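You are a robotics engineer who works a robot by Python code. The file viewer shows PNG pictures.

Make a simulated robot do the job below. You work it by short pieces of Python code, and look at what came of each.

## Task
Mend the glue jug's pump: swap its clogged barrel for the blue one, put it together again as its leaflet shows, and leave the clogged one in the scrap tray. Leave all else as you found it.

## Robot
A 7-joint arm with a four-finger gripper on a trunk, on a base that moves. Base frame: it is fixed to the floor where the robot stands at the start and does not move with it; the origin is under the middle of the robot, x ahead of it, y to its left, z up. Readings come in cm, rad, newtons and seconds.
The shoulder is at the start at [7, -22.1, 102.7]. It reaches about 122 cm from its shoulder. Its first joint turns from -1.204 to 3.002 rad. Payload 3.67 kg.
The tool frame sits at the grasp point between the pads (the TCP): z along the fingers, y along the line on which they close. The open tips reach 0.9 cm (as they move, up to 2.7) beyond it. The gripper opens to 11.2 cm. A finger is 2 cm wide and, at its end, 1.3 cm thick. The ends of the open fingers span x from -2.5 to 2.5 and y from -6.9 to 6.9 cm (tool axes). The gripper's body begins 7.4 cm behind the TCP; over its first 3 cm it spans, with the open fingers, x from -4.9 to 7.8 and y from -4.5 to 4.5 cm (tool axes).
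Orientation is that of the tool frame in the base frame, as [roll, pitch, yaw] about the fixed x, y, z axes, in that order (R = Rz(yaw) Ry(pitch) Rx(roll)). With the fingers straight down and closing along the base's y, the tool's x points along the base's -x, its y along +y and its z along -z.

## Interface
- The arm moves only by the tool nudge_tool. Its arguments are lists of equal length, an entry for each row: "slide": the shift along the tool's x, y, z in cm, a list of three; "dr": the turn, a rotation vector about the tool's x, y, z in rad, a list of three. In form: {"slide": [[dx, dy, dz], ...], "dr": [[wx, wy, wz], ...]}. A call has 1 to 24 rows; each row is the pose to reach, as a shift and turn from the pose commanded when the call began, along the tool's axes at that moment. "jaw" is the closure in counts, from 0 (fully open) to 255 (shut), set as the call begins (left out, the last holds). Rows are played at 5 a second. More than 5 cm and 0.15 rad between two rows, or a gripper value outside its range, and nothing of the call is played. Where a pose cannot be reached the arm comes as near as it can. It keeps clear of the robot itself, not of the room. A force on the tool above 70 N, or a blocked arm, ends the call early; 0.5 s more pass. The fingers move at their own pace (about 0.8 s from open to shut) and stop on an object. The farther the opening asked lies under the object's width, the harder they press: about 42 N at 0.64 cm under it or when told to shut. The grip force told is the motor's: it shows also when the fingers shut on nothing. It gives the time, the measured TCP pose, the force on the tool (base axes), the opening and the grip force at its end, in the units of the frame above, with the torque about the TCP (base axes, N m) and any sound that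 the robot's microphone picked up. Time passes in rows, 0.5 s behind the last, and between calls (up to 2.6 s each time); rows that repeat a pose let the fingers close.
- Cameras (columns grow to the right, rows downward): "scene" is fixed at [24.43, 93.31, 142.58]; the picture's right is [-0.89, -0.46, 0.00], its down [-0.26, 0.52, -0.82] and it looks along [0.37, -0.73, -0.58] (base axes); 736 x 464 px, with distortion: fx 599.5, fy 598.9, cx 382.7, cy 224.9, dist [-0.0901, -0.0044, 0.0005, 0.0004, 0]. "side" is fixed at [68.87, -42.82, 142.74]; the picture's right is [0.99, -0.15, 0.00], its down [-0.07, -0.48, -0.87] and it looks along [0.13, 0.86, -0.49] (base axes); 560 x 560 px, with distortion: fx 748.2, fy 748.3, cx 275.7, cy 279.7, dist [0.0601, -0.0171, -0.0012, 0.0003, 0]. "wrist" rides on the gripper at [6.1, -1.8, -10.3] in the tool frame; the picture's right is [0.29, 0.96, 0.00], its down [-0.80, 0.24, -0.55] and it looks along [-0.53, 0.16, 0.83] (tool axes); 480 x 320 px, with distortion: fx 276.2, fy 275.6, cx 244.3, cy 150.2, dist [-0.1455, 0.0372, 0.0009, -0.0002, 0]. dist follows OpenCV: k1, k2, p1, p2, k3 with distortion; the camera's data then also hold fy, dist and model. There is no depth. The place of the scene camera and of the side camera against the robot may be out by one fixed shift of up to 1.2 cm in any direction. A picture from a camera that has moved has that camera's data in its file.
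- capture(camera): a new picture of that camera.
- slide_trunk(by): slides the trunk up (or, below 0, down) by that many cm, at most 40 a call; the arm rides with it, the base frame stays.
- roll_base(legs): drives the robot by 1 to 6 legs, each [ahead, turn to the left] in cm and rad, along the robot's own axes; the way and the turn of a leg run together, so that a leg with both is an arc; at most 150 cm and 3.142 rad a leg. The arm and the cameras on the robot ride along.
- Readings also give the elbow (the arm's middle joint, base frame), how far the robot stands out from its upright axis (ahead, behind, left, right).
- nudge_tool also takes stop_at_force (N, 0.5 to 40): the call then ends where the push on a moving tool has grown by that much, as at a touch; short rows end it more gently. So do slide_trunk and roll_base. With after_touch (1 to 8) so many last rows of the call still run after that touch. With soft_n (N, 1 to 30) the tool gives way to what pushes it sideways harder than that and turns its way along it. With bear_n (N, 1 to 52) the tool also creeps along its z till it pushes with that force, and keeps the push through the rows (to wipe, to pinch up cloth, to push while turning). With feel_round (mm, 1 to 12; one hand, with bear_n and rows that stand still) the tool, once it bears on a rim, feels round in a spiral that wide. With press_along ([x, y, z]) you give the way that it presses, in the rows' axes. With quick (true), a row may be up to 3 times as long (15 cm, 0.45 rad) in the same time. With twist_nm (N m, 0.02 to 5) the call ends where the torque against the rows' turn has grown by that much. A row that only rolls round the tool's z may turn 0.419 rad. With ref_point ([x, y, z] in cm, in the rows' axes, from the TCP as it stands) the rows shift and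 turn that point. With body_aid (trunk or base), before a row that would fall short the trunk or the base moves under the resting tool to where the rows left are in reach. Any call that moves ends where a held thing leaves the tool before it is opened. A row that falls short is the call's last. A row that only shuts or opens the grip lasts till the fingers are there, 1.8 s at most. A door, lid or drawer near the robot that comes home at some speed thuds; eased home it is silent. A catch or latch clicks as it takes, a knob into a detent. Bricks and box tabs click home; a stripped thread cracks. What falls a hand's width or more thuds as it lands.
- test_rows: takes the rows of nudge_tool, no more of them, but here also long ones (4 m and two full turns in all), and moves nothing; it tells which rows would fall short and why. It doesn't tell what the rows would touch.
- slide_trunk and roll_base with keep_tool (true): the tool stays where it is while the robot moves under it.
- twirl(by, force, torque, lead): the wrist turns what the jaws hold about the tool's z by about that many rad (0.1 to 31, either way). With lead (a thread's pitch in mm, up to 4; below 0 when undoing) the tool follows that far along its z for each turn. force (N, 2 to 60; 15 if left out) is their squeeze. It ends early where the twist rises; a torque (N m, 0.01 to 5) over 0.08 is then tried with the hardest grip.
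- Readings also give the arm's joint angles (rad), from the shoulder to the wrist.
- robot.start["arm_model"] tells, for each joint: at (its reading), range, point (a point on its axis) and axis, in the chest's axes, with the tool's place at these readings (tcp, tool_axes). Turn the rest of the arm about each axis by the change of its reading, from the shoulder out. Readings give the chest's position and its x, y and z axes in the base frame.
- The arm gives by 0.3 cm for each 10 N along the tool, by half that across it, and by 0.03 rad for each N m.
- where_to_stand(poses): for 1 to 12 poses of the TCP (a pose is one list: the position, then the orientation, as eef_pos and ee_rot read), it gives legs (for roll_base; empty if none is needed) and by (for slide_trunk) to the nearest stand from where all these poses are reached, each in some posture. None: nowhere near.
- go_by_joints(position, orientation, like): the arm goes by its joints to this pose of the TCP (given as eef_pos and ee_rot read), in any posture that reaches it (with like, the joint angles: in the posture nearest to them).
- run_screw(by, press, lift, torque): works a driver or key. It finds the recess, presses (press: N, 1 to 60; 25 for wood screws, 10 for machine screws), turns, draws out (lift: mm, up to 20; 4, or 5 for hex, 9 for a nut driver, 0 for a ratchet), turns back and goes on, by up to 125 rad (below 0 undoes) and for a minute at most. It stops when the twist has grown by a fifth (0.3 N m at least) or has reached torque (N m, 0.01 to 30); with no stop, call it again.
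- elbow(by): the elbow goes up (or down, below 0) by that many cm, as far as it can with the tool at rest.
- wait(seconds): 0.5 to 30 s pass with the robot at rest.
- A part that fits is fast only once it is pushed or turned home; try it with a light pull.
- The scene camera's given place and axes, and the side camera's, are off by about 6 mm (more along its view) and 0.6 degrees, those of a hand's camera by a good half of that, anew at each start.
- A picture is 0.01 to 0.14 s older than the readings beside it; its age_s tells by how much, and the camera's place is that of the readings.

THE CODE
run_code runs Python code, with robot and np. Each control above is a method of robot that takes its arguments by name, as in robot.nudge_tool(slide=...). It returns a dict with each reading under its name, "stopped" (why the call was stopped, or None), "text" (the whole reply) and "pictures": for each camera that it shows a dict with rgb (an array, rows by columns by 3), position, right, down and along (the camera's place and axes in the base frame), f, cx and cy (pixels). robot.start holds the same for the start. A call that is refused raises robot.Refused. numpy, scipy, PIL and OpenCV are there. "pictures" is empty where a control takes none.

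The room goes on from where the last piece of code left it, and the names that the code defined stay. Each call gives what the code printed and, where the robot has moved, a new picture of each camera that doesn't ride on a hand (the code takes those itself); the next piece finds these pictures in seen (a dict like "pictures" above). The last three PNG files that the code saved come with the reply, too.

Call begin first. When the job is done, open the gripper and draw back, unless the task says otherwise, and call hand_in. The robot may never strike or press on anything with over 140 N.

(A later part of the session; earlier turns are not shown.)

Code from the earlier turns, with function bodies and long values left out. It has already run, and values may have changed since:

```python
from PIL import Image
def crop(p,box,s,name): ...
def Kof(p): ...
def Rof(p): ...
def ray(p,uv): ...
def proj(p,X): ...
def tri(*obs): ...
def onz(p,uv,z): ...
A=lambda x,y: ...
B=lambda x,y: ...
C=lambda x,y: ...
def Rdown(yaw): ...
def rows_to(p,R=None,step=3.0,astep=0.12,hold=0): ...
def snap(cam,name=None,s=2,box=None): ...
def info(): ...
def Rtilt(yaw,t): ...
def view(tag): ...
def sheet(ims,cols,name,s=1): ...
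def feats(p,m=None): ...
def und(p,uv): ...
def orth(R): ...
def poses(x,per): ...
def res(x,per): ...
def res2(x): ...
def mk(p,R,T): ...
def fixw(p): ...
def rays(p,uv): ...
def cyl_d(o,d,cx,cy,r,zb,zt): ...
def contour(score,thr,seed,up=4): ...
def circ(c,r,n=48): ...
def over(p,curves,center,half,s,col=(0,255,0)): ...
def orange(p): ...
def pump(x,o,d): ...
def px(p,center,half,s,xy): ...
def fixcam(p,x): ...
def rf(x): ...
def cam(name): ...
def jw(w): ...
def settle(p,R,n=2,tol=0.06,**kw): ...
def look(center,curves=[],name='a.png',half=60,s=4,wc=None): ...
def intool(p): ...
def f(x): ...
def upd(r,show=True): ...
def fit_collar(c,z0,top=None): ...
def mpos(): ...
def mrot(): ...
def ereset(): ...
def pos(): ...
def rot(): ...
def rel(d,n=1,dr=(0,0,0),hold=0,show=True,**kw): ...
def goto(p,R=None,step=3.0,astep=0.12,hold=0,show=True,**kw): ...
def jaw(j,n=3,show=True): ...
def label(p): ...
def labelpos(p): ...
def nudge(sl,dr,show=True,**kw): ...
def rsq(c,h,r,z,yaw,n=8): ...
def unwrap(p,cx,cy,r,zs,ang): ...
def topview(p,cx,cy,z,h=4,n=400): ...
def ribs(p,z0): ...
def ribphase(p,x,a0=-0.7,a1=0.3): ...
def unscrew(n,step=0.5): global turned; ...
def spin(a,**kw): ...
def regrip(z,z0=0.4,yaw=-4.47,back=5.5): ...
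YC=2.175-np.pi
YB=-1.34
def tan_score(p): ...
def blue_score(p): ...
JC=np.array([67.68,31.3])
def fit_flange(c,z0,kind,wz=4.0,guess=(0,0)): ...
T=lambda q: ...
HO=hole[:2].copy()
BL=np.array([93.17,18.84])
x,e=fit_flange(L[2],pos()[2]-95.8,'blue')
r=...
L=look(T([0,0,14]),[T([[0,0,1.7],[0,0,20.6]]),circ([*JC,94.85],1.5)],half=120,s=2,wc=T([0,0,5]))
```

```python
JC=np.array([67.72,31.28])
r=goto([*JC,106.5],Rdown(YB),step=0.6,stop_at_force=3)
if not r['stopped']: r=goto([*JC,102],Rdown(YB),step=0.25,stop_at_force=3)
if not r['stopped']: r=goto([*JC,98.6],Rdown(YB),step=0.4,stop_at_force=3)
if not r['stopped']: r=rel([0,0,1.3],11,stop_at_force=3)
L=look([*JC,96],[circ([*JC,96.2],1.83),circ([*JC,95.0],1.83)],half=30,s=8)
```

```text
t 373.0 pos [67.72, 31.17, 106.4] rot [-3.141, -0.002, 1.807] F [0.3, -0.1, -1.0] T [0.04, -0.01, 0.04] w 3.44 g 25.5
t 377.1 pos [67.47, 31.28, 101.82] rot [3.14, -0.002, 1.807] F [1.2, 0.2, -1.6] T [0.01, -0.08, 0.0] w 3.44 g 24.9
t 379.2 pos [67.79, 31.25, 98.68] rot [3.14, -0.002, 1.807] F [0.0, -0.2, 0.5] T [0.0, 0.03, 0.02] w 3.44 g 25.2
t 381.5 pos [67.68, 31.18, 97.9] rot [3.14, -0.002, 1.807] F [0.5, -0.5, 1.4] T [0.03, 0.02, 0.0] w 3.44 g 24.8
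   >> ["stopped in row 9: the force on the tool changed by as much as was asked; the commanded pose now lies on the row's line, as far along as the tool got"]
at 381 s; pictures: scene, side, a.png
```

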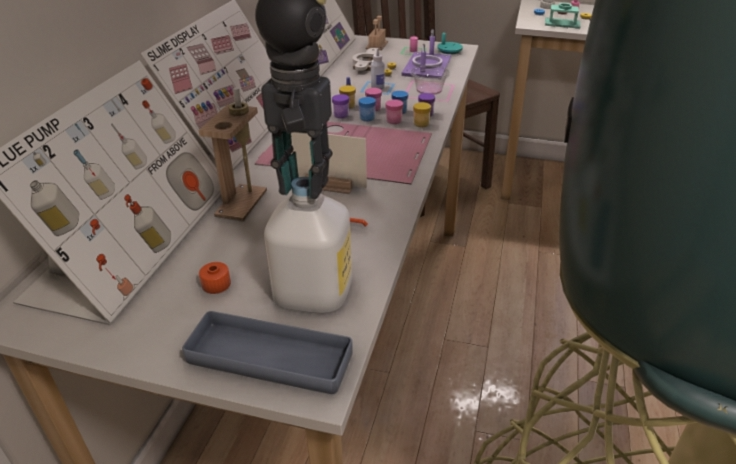

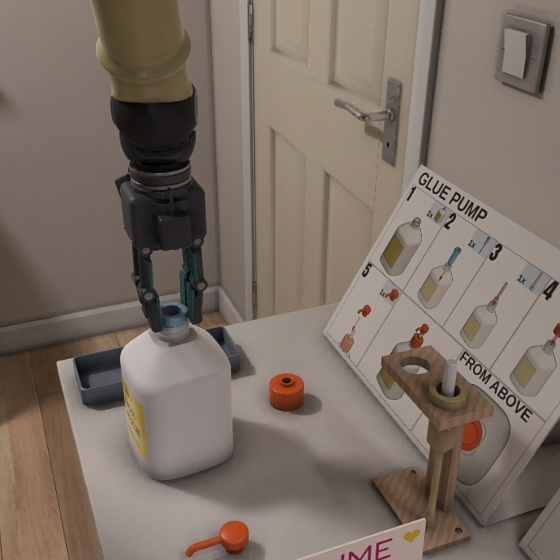

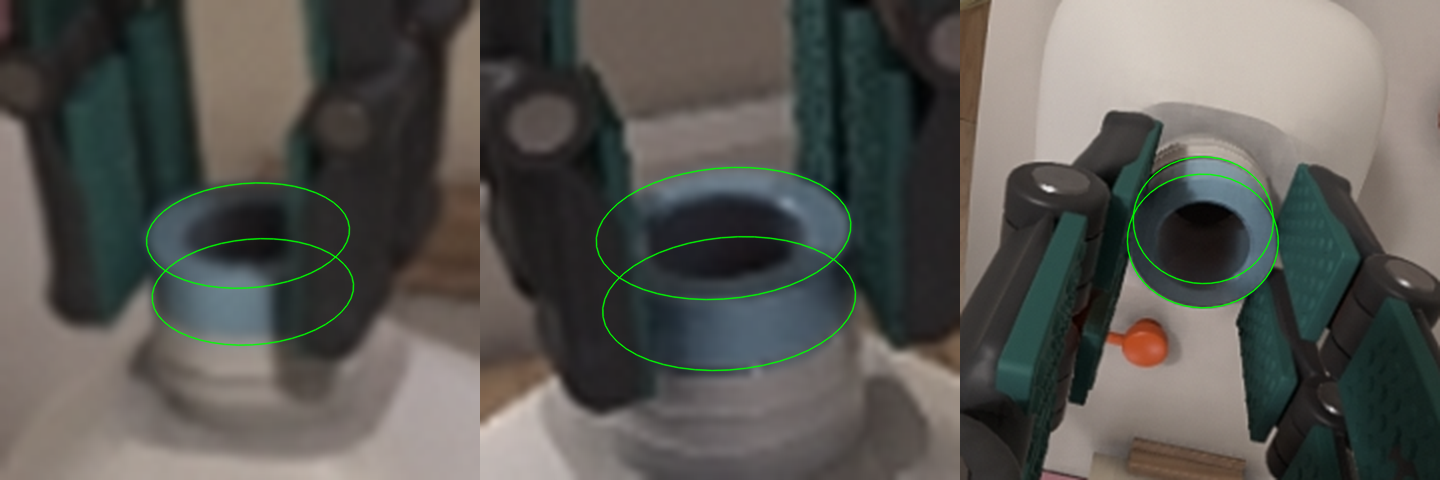

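```python
rel([0,0,0.25],2,hold=2)
rel([0,0,-0.25],2,hold=1,show=False)
jaw(jw(4.1),3,False); jaw(jw(5.2),2,False)
rel([0,0,-3],3,hold=1,show=False)
cw=cam('wrist'); x,e=fit_flange(cw,pos()[2]-96.15,'blue'); print(x,e,pos()+rot()@x)
goto([*JC,106],Rdown(YB),show=False)
PX=1.5
tgt=np.array([*HO,0])-Rdown(YB)@[PX,0,0]
goto([*tgt[:2],106],Rdown(YB),show=False,jaw=jw(3.6))
goto([*tgt[:2],103],Rdown(YB),hold=1); info()
L=look([*HO,97],[circ([*HO,95.75],1.83),circ([*HO,99.2],0.57)],half=30,s=8)
Image.fromarray(over(L[2],[circ([*HO,95.75],1.83),circ([*HO,99.2],0.57)],[*HO,97],50,9)).save('b.png')
```

```text
t 382.3 pos [67.66, 31.22, 97.89] rot [3.141, -0.006, 1.807] F [0.2, 0.0, 6.2] T [0.12, 0.07, 0.04] w 3.44 g 25.3
   >> ['mean force: [-0.23, 0.01, 6.14]']
[ 0.016 -0.006  4.75 ] (np.float64(1.836), np.float64(0.009)) [67.693 31.274 96.15 ]
t 390.8 pos [94.94, 11.44, 102.97] rot [-3.139, 0.002, 1.806] F [0.7, 0.6, -0.3] T [0.0, 0.03, 0.0] w 3.64 g 0.0
{'joint angles': [2.246, 0.579, 0.482, 1.665, 2.187, 0.955, -1.1], 'elbow': [62.51, -12.2, 151.52], 'trunk travel left (down, up)': [-70.9, 13.1], 'robot x, y, heading': [11.82, 30.42, 0.139], 'stands out': [86.2, 28.0, 30.0, 58.9]}
at 391 s; pictures: scene, side, a.png, b.png
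```

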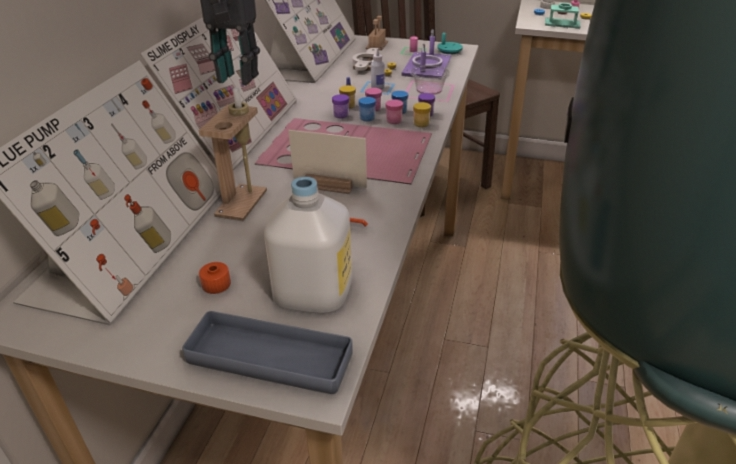

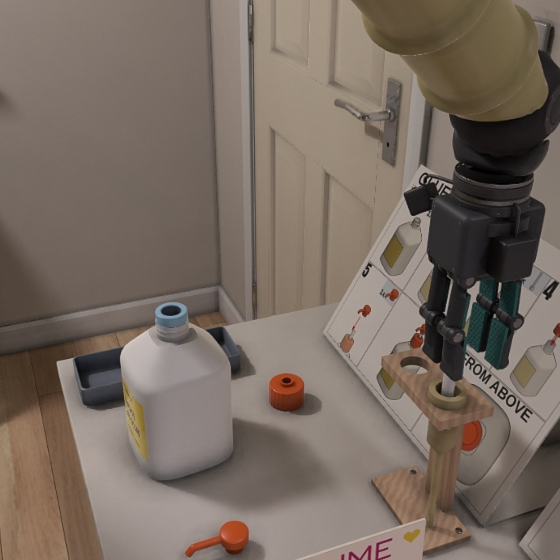

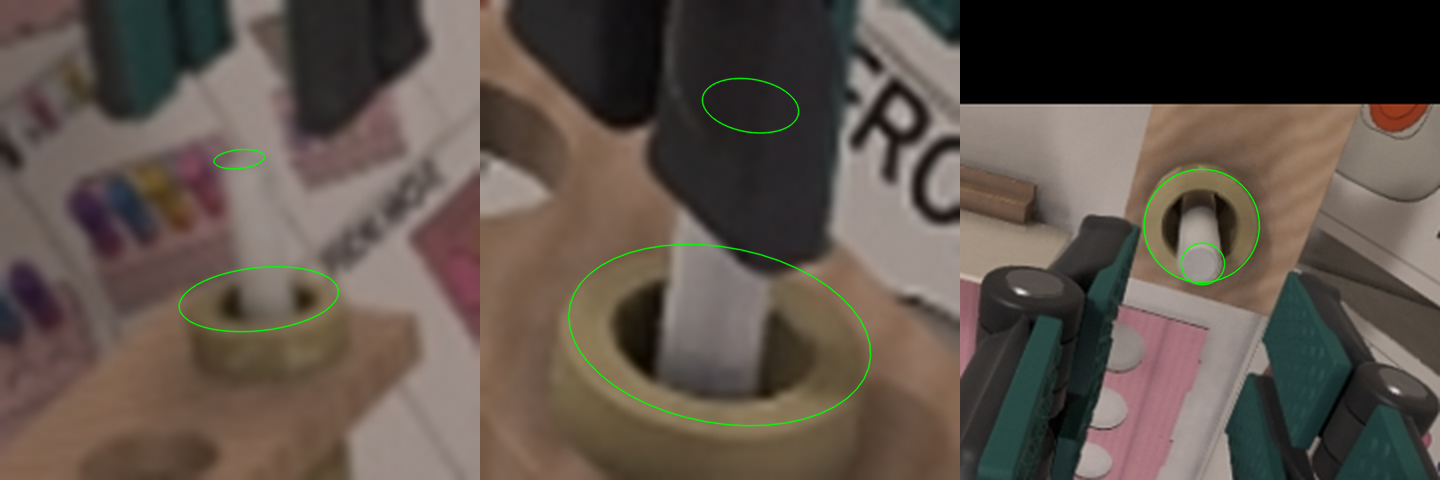

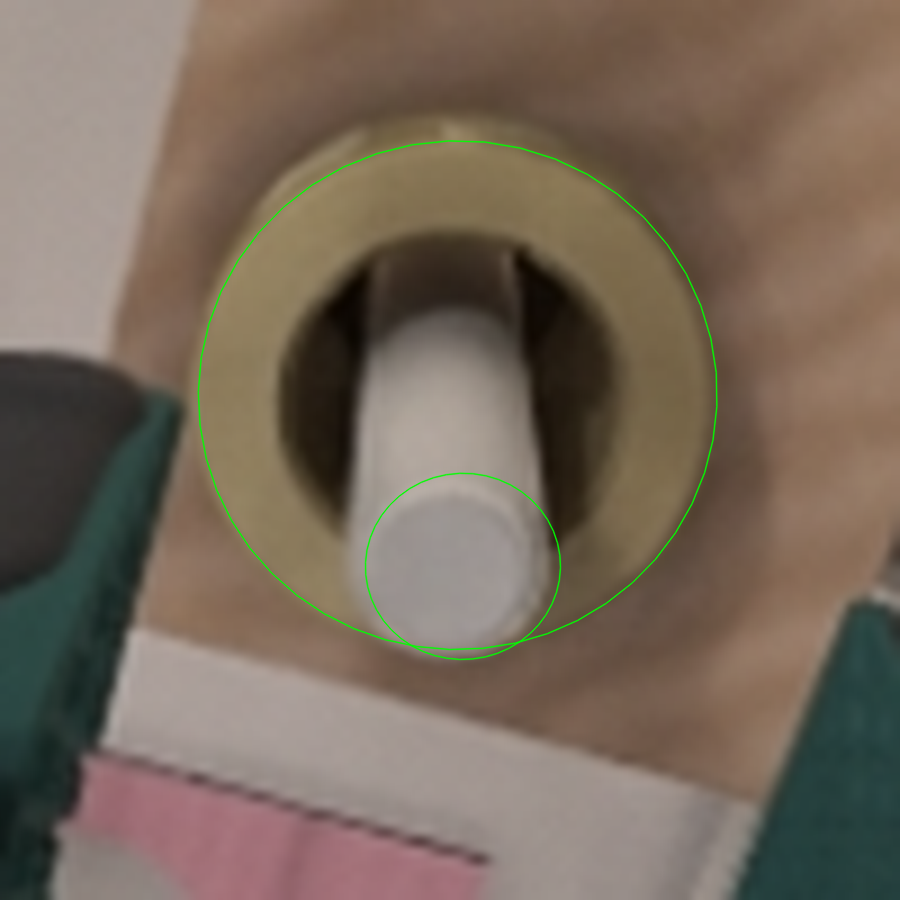

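```python
HO2=np.array([94.5,12.8])
tgt=np.array([*HO2,99.2])-Rdown(YB)@[PX,0,0]
goto(tgt,Rdown(YB),step=0.7,hold=1,stop_at_force=3)
cw=cam('wrist'); q=intool(cw)
im1=over(q,[circ([PX,0,0],0.6),circ([PX,0,3.45],1.83)],[PX,0,1.5],70,5)
jaw(jw(0.55),7)
cw=cam('wrist'); q=intool(cw)
im2=over(q,[circ([PX,0,0],0.6),circ([PX,0,3.45],1.83)],[PX,0,1.5],70,5)
r=rel([0,0,-1.5],6,hold=1,stop_at_force=4)
sheet([im1,im2],2,'b.png')
L=look([*HO,97],[circ([*HO2,95.75],1.83)],half=40,s=6)
```

```text
t 392.7 pos [94.77, 11.35, 99.19] rot [-3.14, 0.0, 1.803] F [0.0, -0.5, -0.2] T [-0.04, -0.02, -0.01] w 3.64 g 0.1
t 394.7 pos [94.74, 11.37, 99.3] rot [3.141, -0.002, 1.803] F [0.1, -0.1, 0.9] T [-0.04, -0.03, 0.0] w 1.21 g 29.1
   >> ['mean force: [0.39, -0.26, 0.58]']
t 396.3 pos [94.84, 11.39, 100.68] rot [-3.14, -0.002, 1.803] F [0.1, -0.1, -0.2] T [0.01, 0.02, 0.0] w 1.21 g 29.2
at 396 s; pictures: scene, side, b.png, a.png
```

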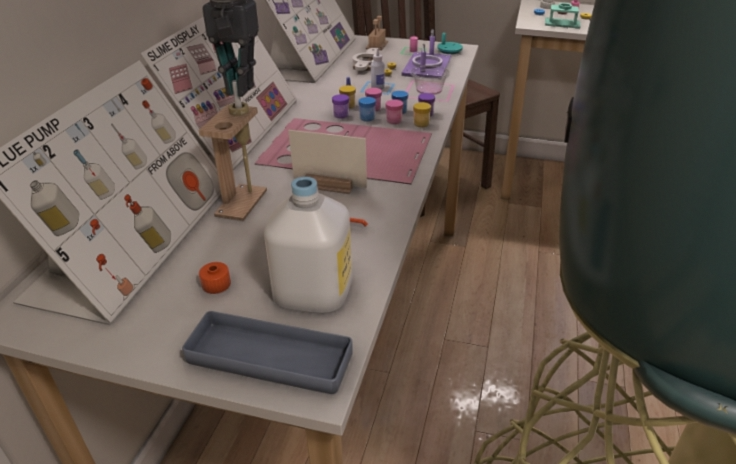

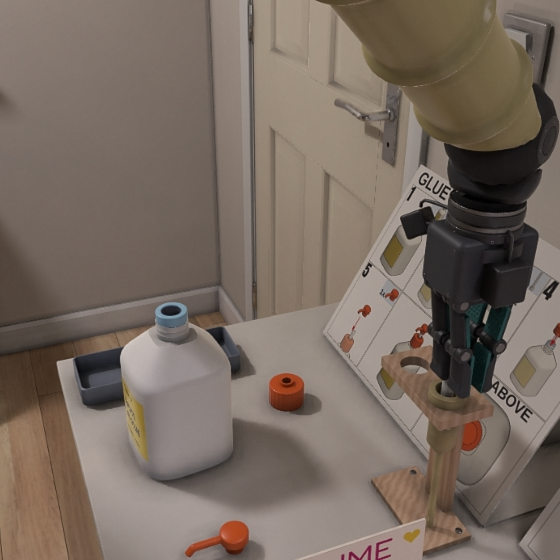

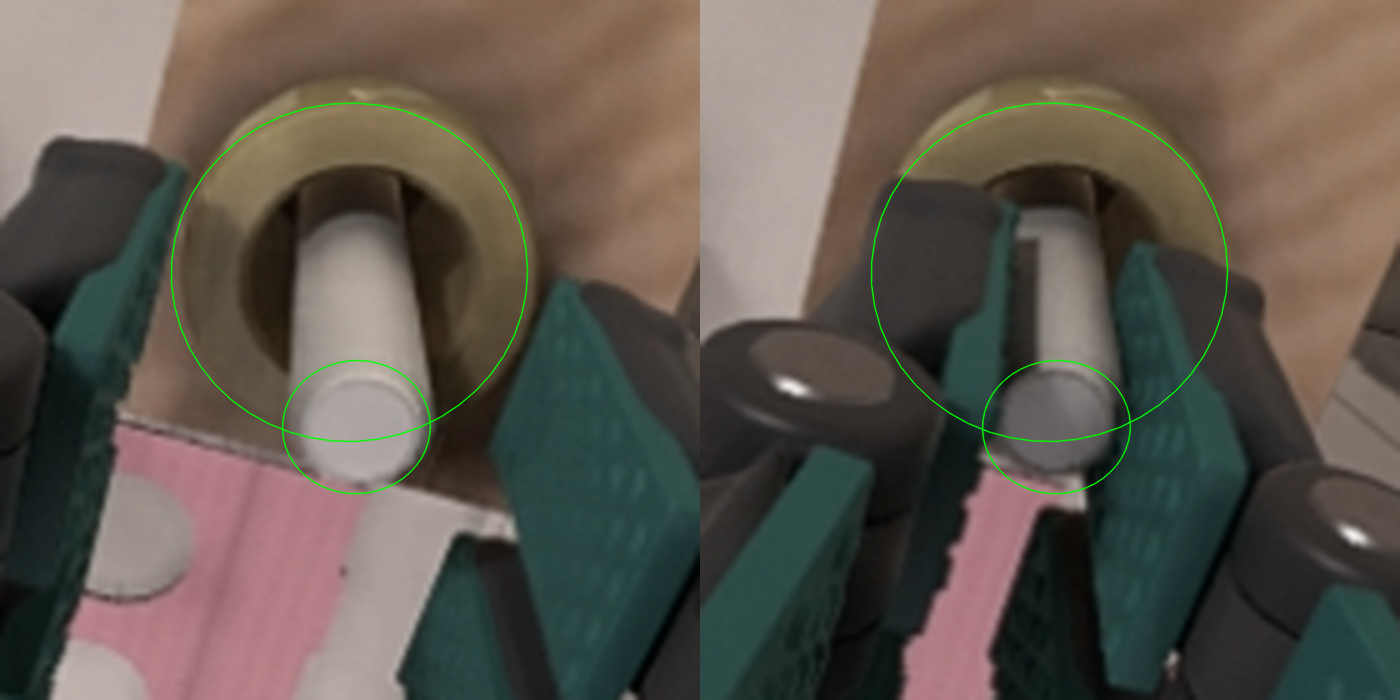

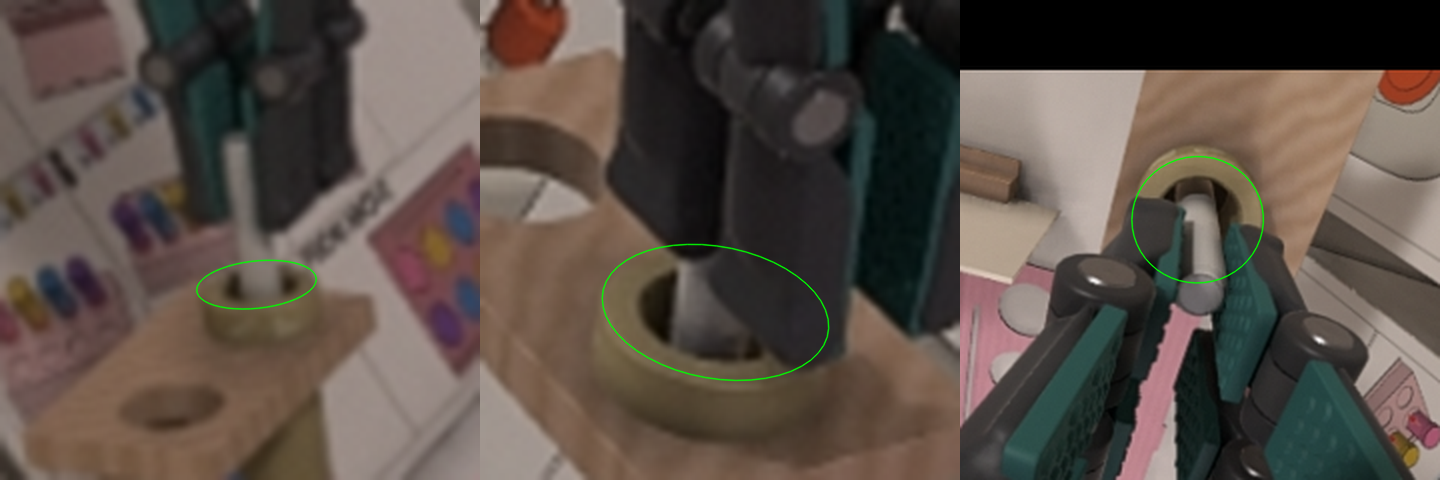

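```python
r=rel([0,0,-5.5],18,hold=1,stop_at_force=3)
a=cam('side')
if not r['stopped']:
    r=rel([0,0,-2.8],4,hold=1,stop_at_force=3)
L=look(T([PX,0,6]),[T([[PX,0,0],[PX,0,9]]),circ([*HO2,95.75],1.83)],half=60,s=4)
```

```text
t 400.3 pos [94.94, 11.37, 106.21] rot [-3.14, -0.002, 1.803] F [-0.1, 0.7, -0.3] T [-0.03, -0.02, 0.01] w 1.21 g 29.7
t 402.1 pos [94.94, 11.32, 108.93] rot [-3.14, -0.002, 1.803] F [-0.1, 0.3, -0.6] T [0.02, 0.0, 0.01] w 1.21 g 29.4
at 402 s; pictures: scene, side, a.png
```

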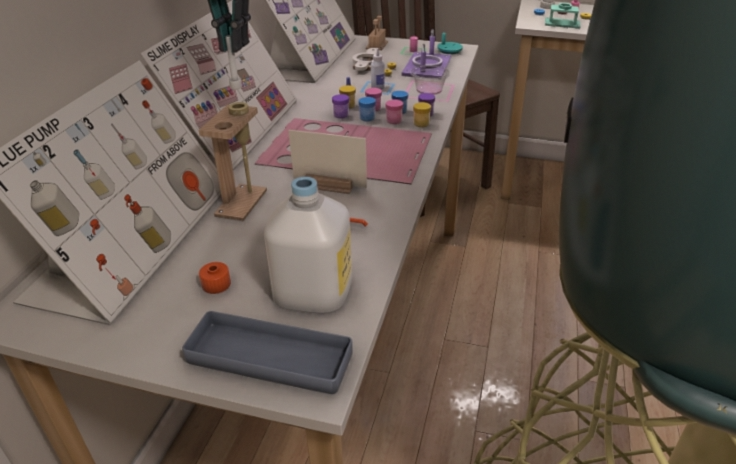

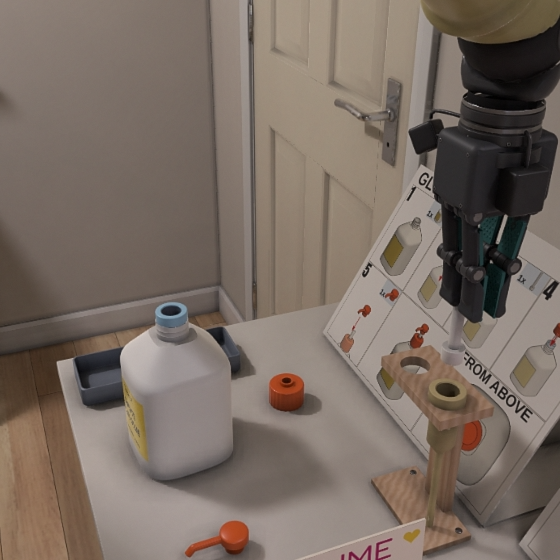

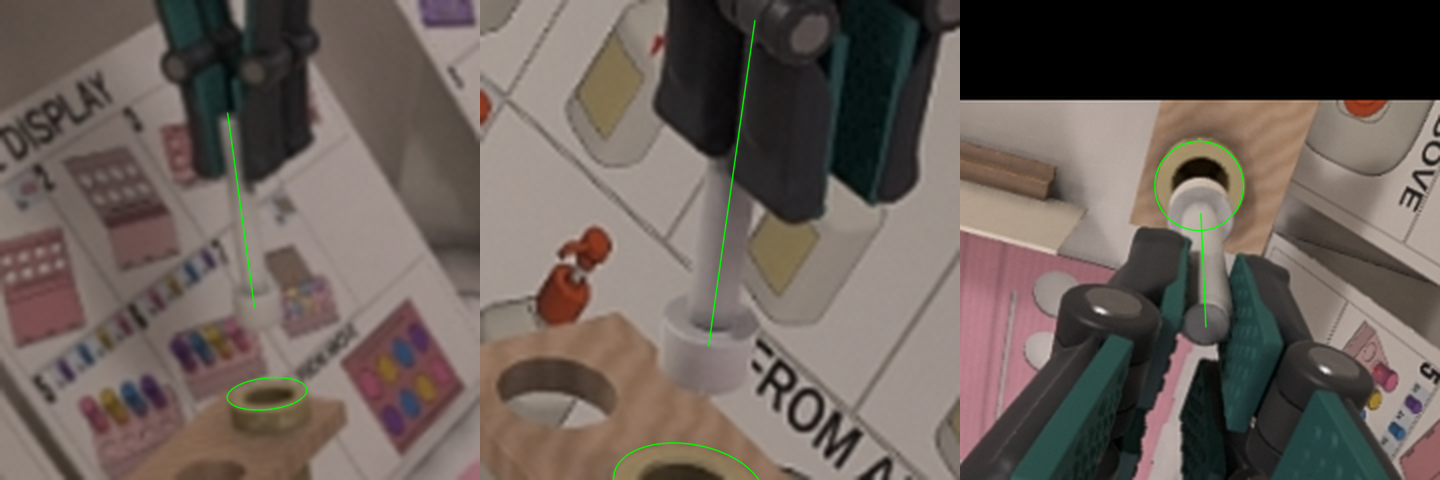

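```python
JC=np.array([67.70,31.28])
tp=lambda z:np.array([*JC,z])-Rdown(YB)@[PX,0,0]
goto(tp(110),Rdown(YB),step=2.2,show=False)
goto(tp(108.3),Rdown(YB),show=False,hold=1)
goto(tp(107.2),Rdown(YB),hold=2); info()
pc=lambda:[circ(T([PX,0,8.4]),1.05),circ(T([PX,0,9.8]),1.05)]
L=look([*JC,97.5],pc()+[circ([*JC,96.15],1.83),circ([*JC,96.15],1.12)],half=30,s=8)
q=intool(L[2])
x,e=fit_flange(L[2],pos()[2]-96.15,'blue',guess=(PX,0)); print(x,e)
Image.fromarray(over(q,[circ([PX,0,8.4],1.05),circ([PX,0,9.8],1.05),circ(x,1.83)],[PX,0,9.5],35,14)).save('b.png')
```

```text
t 407.4 pos [68.04, 29.92, 107.14] rot [-3.14, -0.002, 1.803] F [0.2, 0.2, -0.1] T [0.01, 0.01, 0.0] w 1.21 g 29.1
   >> ['mean force: [0.11, 0.29, -0.28]']
{'joint angles': [2.508, 0.319, 0.562, 2.239, 2.189, 0.707, -0.517], 'elbow': [56.0, -0.74, 164.74], 'trunk travel left (down, up)': [-70.9, 13.1], 'robot x, y, heading': [11.82, 30.42, 0.139], 'stands out': [61.5, 28.0, 30.0, 45.4]}
[ 1.357 -0.008 11.035] (np.float64(1.869), np.float64(0.027))
at 407 s; pictures: scene, side, a.png, b.png
```

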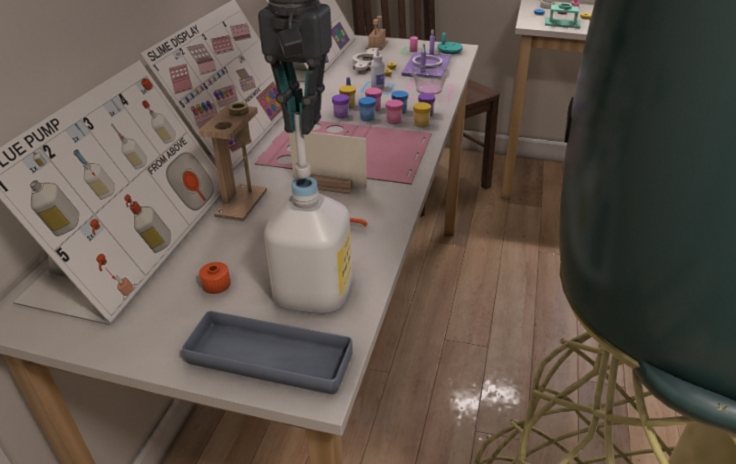

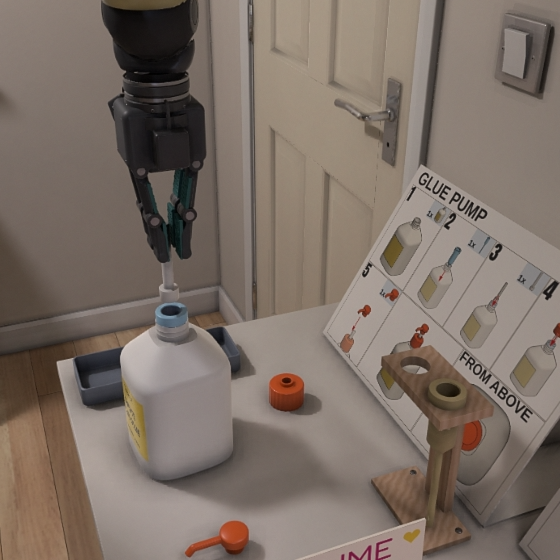

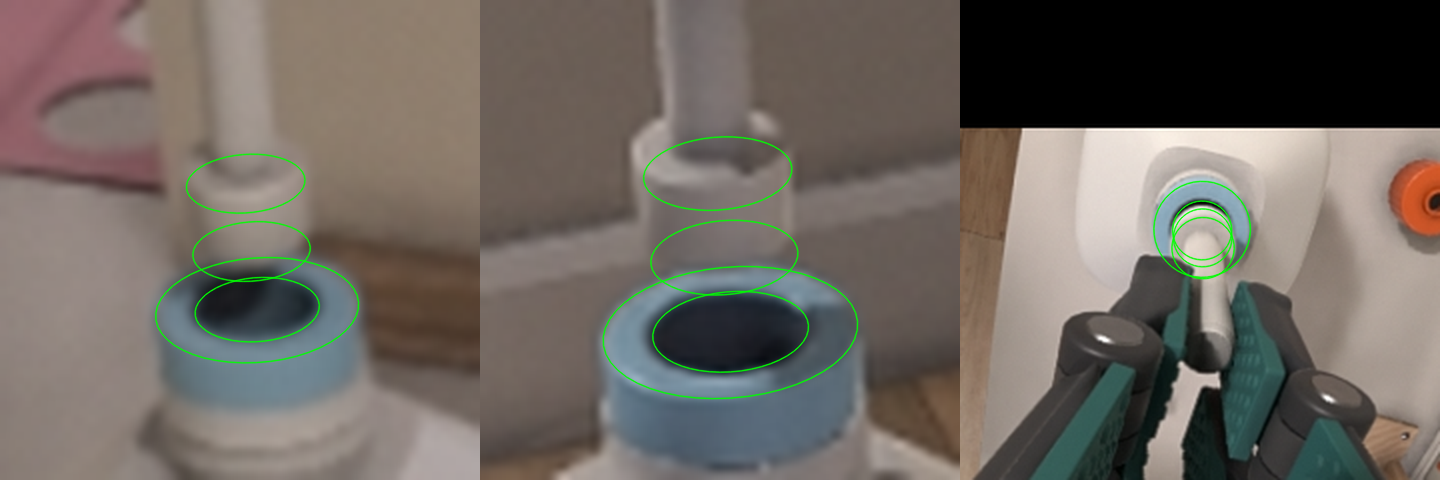

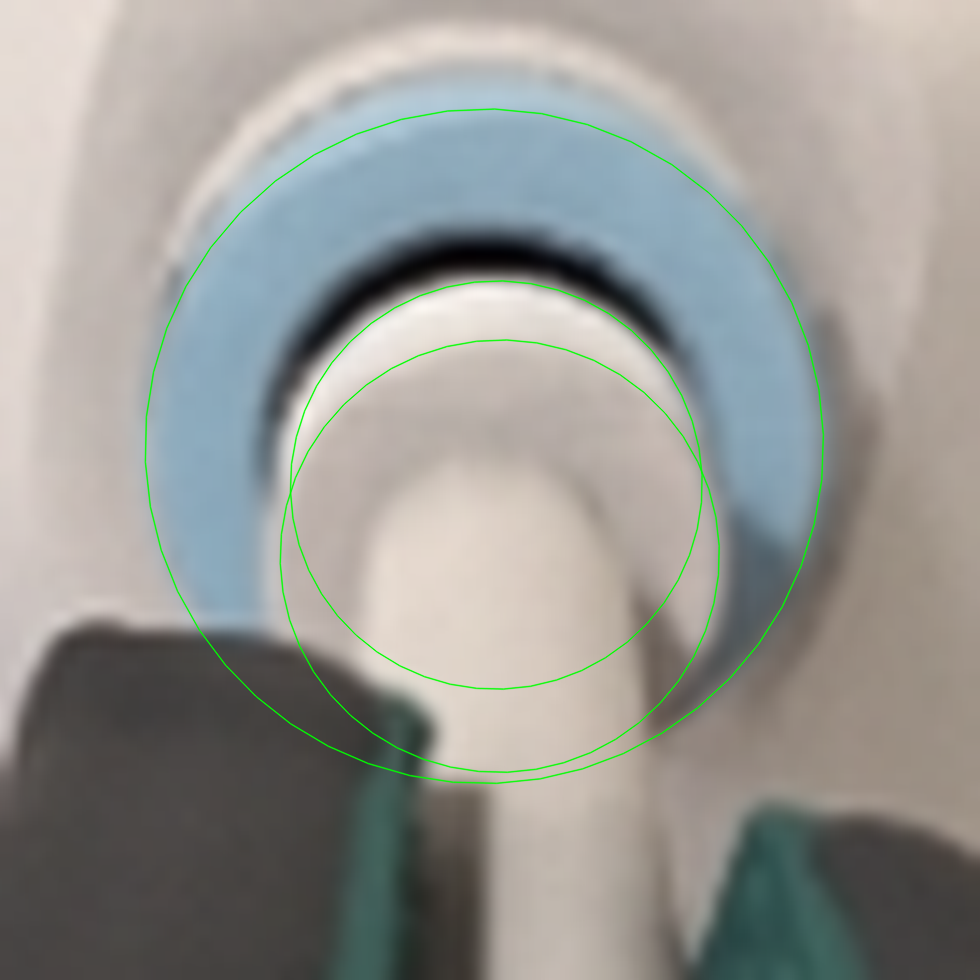

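```python
rel([-0.05,0.04,0.6],2,hold=1)
r=rel([0,0,2.0],16,hold=1,stop_at_force=2.5)
L=look([*JC,97.5],[circ([*JC,96.15],1.83)],half=30,s=8)
```

```text
t 408.0 pos [68.08, 29.8, 106.62] rot [-3.14, -0.002, 1.803] F [-0.3, 0.4, -0.4] T [-0.02, -0.02, 0.02] w 1.21 g 28.9
t 411.9 pos [68.08, 29.83, 104.45] rot [-3.14, -0.002, 1.803] F [0.3, 0.0, -0.5] T [-0.01, 0.0, -0.01] w 1.21 g 29.5
at 412 s; pictures: scene, side, a.png
```

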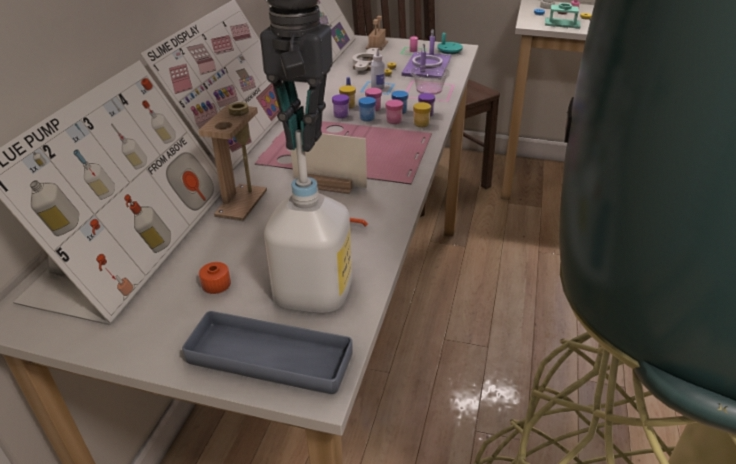

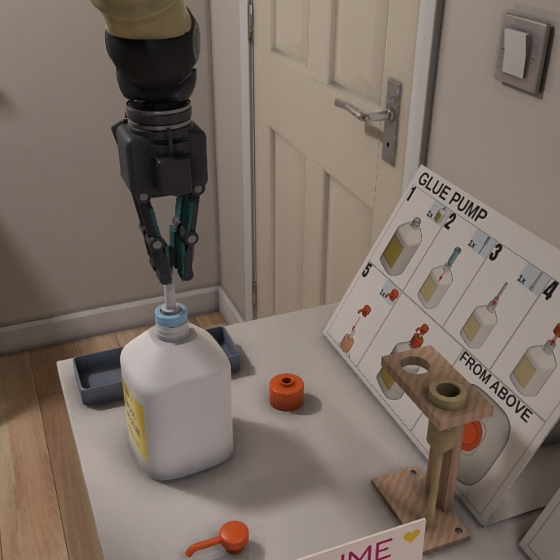

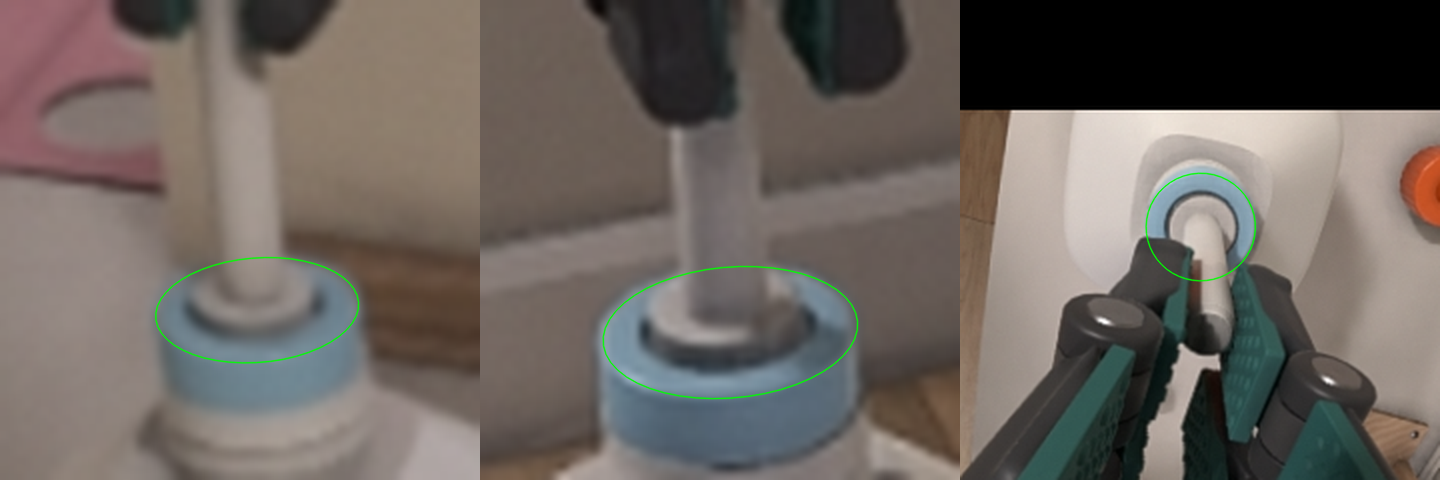

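```python
r=rel([0,0,4.2],14,hold=1,stop_at_force=3)
if not r['stopped']: r=rel([0,0,1.3],11,stop_at_force=2.5)
print(pos())
L=look([*JC,97.5],[circ([*JC,96.15],1.83)],half=30,s=8)
```

```text
t 415.1 pos [68.12, 29.7, 100.42] rot [-3.14, -0.002, 1.803] F [-0.5, -0.5, 0.4] T [0.0, 0.0, -0.02] w 1.21 g 29.8
t 417.4 pos [68.17, 29.75, 99.62] rot [-3.14, -0.002, 1.803] F [0.1, 0.3, 1.7] T [-0.02, -0.04, -0.01] w 1.21 g 28.9
   >> ["stopped in row 9: the force on the tool changed by as much as was asked; the commanded pose now lies on the row's line, as far along as the tool got"]
[68.09  29.791 99.62 ]
at 417 s; pictures: scene, side, a.png
```

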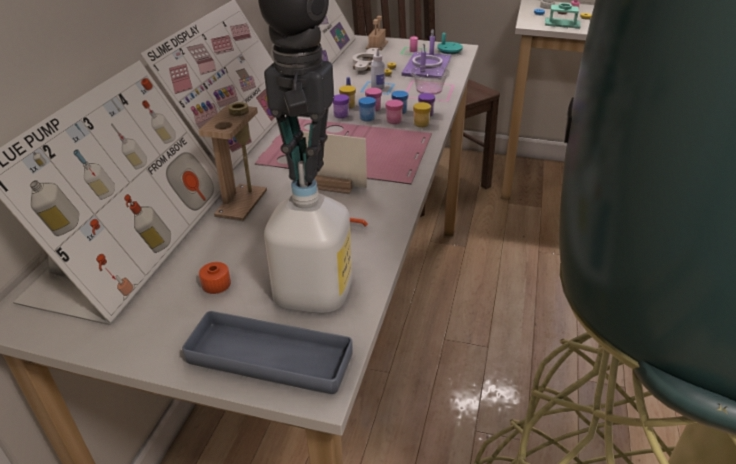

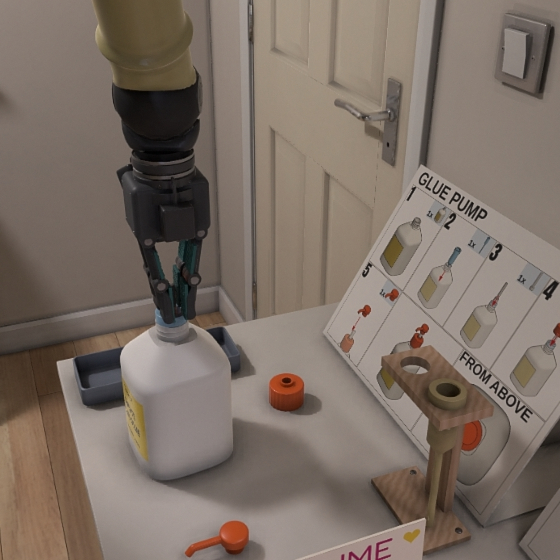

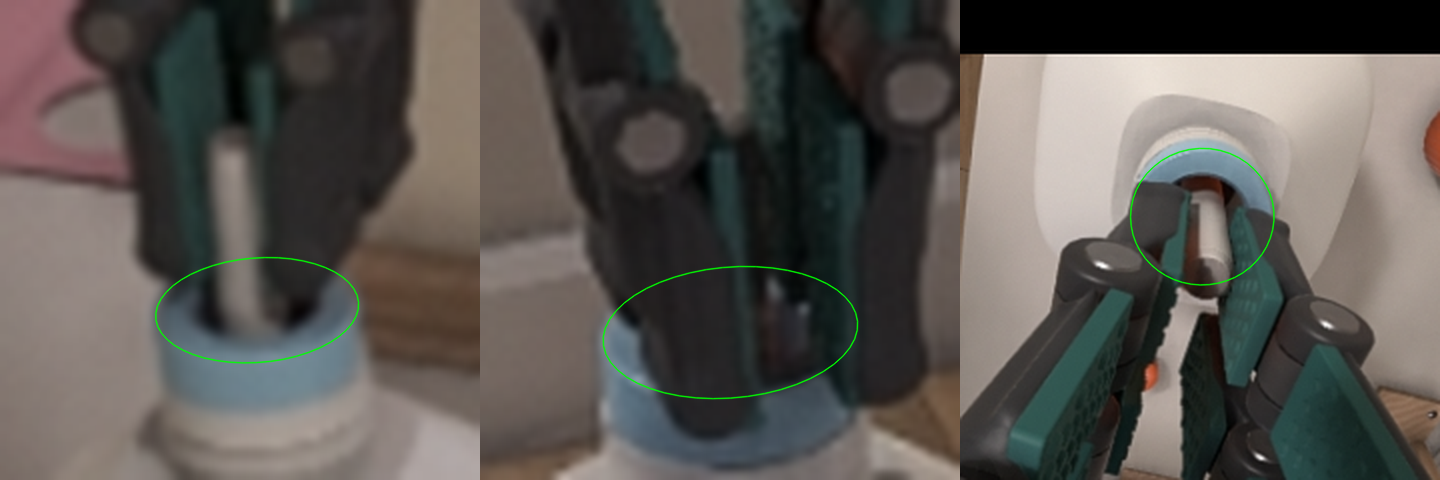

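```python
jaw(jw(1.9),3,False); jaw(jw(3.6),2,False)
rel([0,0,-6.5],5,show=False)
CS=np.array([82.5,37.95])
goto([*CS,106],Rdown(YC),show=False,jaw=jw(6.5))
goto([*CS,86],Rdown(YC),step=2.5,show=False,hold=1)
cw=cam('wrist'); x,e=fit_collar(cw,pos()[2]-79.15); print(x,e,pos()+rot()@x)
rel([x[0],x[1],x[2]-0.45],7,hold=1,stop_at_force=4)
L=look([*CS,79],half=30,s=8); x,e=fit_collar(L[2],0.45); print(x,e); info()
```

```text
[-0.068  0.05   6.956] 0.011217835747493243 [82.607 37.866 79.109]
t 427.5 pos [82.52, 37.88, 79.39] rot [3.14, -0.001, 2.171] F [0.0, 0.2, 0.5] T [0.01, 0.01, -0.01] w 6.48 g 0.0
[0.02  0.002 0.42 ] 0.011983496998328569
{'joint angles': [1.913, 0.131, 0.541, 1.716, 1.962, 0.599, -0.843], 'elbow': [72.29, 11.33, 140.48], 'trunk travel left (down, up)': [-70.9, 13.1], 'robot x, y, heading': [11.82, 30.42, 0.139], 'stands out': [76.8, 28.0, 30.0, 35.1]}
at 428 s; pictures: scene, side, a.png
```

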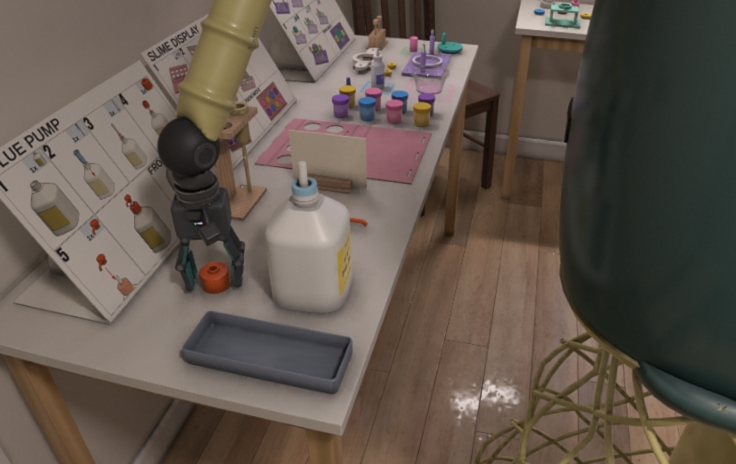

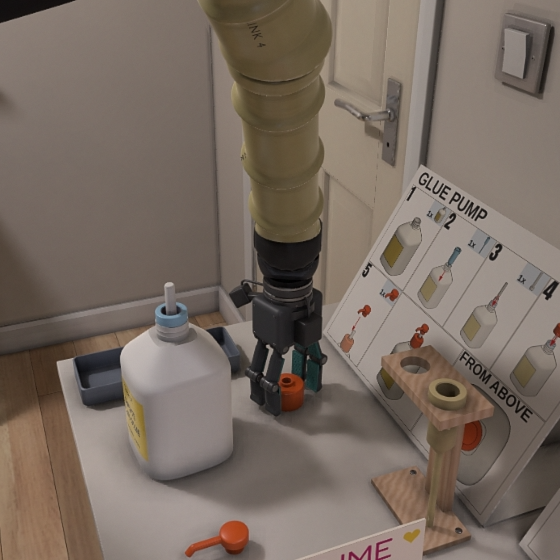

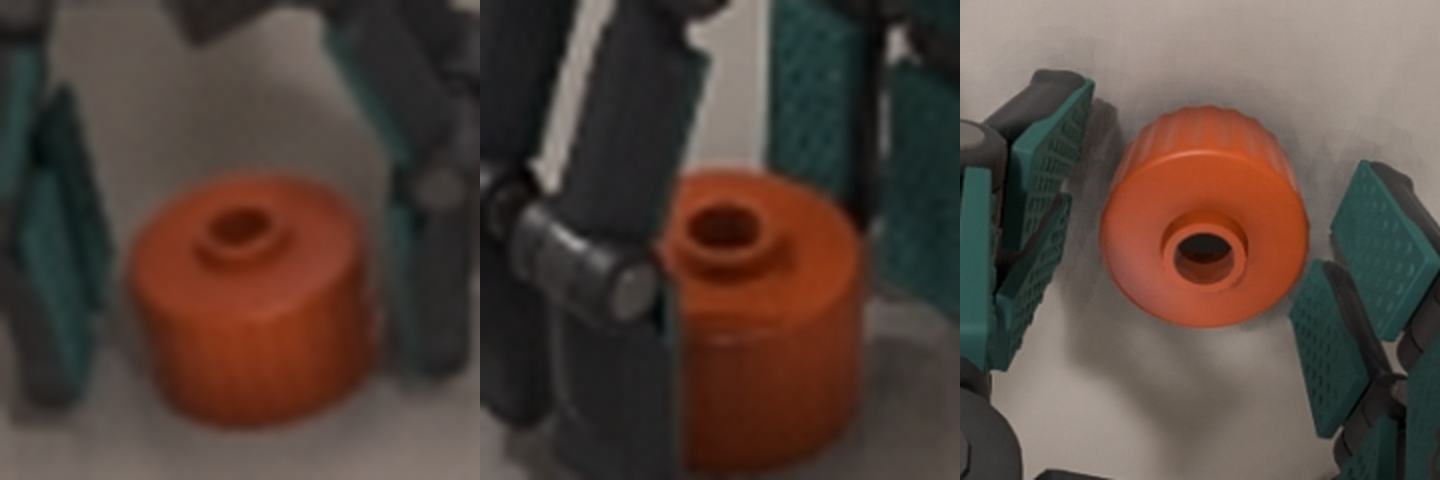

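```python
jaw(jw(3.9),6)
rel([0,0,-3],3,show=False)
goto([*CS,106],Rdown(YC),step=2.5,show=False)
YS=0.7
goto([*JC,106],Rdown(YS),step=2.0,show=False)
goto([*JC,104.8],Rdown(YS),hold=1,show=False)
goto([*JC,104],Rdown(YS),hold=2); info()
cv=[circ(T([0,0,0.45]),2.34),circ(T([0,0,3.5]),2.34),circ([*JC,96.15],1.83),circ([*JC,99.6],0.6)]
L=look([*JC,100],cv,half=40,s=6)
x,e=fit_collar(L[2],0.45); print(x,e)
```

```text
t 429.1 pos [82.57, 37.76, 79.53] rot [-3.142, 0.004, 2.174] F [-0.4, 0.1, 0.4] T [-0.03, -0.01, 0.0] w 4.67 g 41.4
   >> ['mean force: [-0.05, 0.17, 0.49]']
t 438.9 pos [67.65, 31.21, 103.97] rot [-3.137, 0.001, -2.441] F [-0.2, 0.1, 0.4] T [0.03, -0.05, 0.02] w 4.67 g 40.4
   >> ['mean force: [-0.44, 0.3, -0.19]']
{'joint angles': [2.217, 0.529, 0.853, 2.238, 1.84, 0.984, -2.279], 'elbow': [63.7, -9.25, 151.93], 'trunk travel left (down, up)': [-70.9, 13.1], 'robot x, y, heading': [11.82, 30.42, 0.139], 'stands out': [60.1, 28.0, 30.0, 55.4]}
[-0.033 -0.004  0.662] 0.04217412102445173
at 439 s; pictures: scene, side, a.png
```

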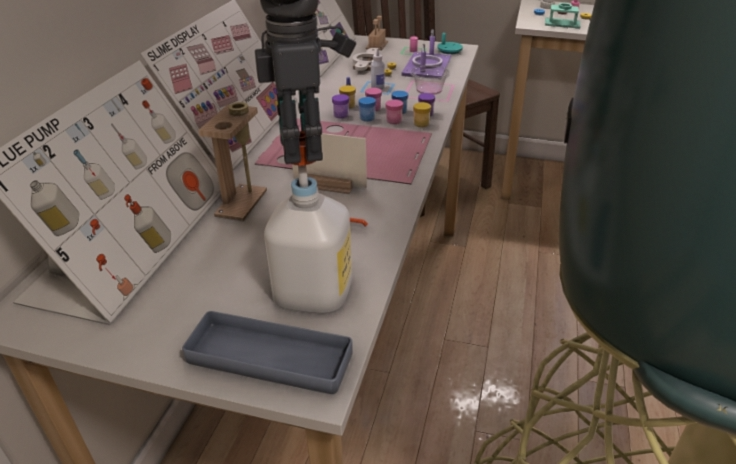

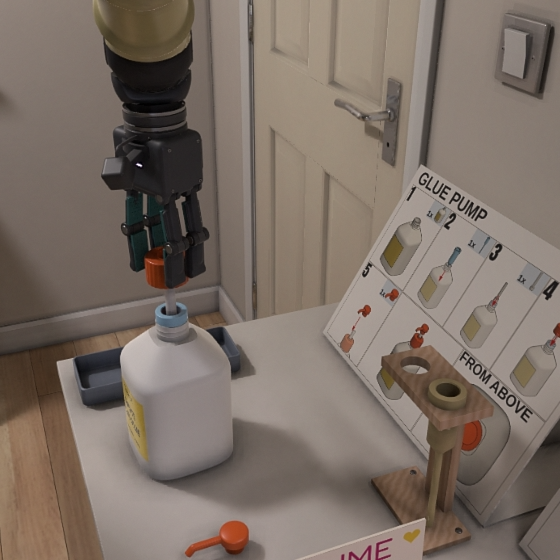

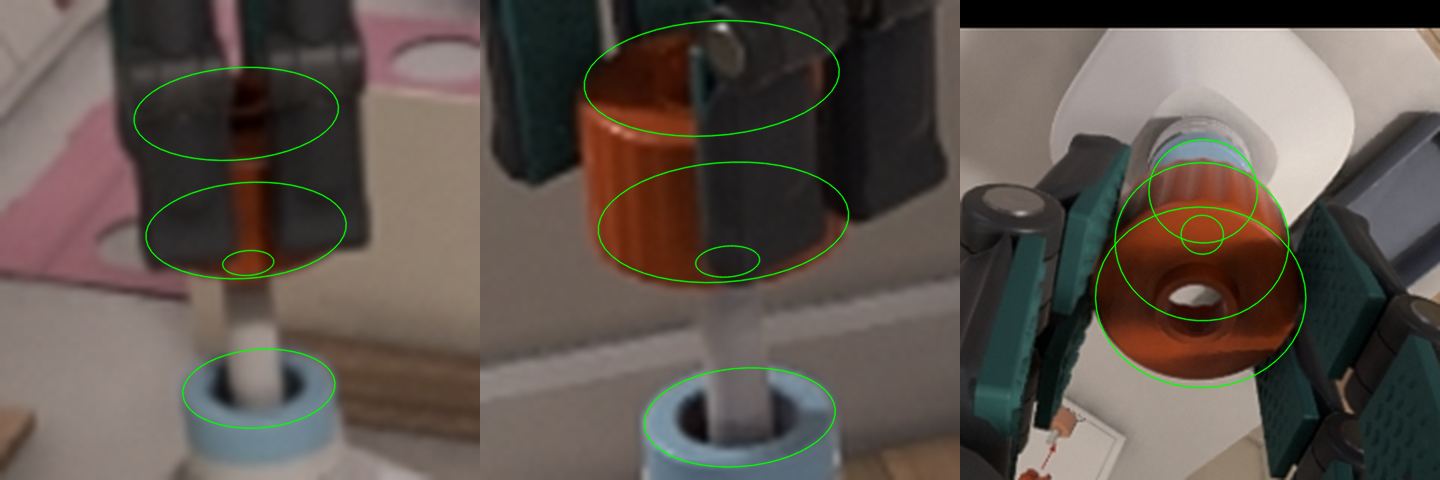

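```python
goto(pos()+[0.11,0.02,-2.6],Rdown(YS),step=0.6,hold=1,stop_at_force=3)
r=rel([0,0,1.6],14,hold=1,stop_at_force=2.5)
L=look([*JC,97.5],[circ([*JC,96.15],1.83),circ([*JC,99.6],0.6)],half=40,s=6)
```

```text
t 440.4 pos [67.87, 31.33, 101.38] rot [-3.137, 0.001, -2.441] F [-0.7, 0.0, -0.4] T [-0.02, -0.04, 0.01] w 4.67 g 41.2
t 443.6 pos [67.68, 31.37, 99.81] rot [-3.137, 0.001, -2.441] F [-0.9, 0.2, -0.9] T [0.02, 0.0, 0.03] w 4.67 g 40.5
at 444 s; pictures: scene, side, a.png
```

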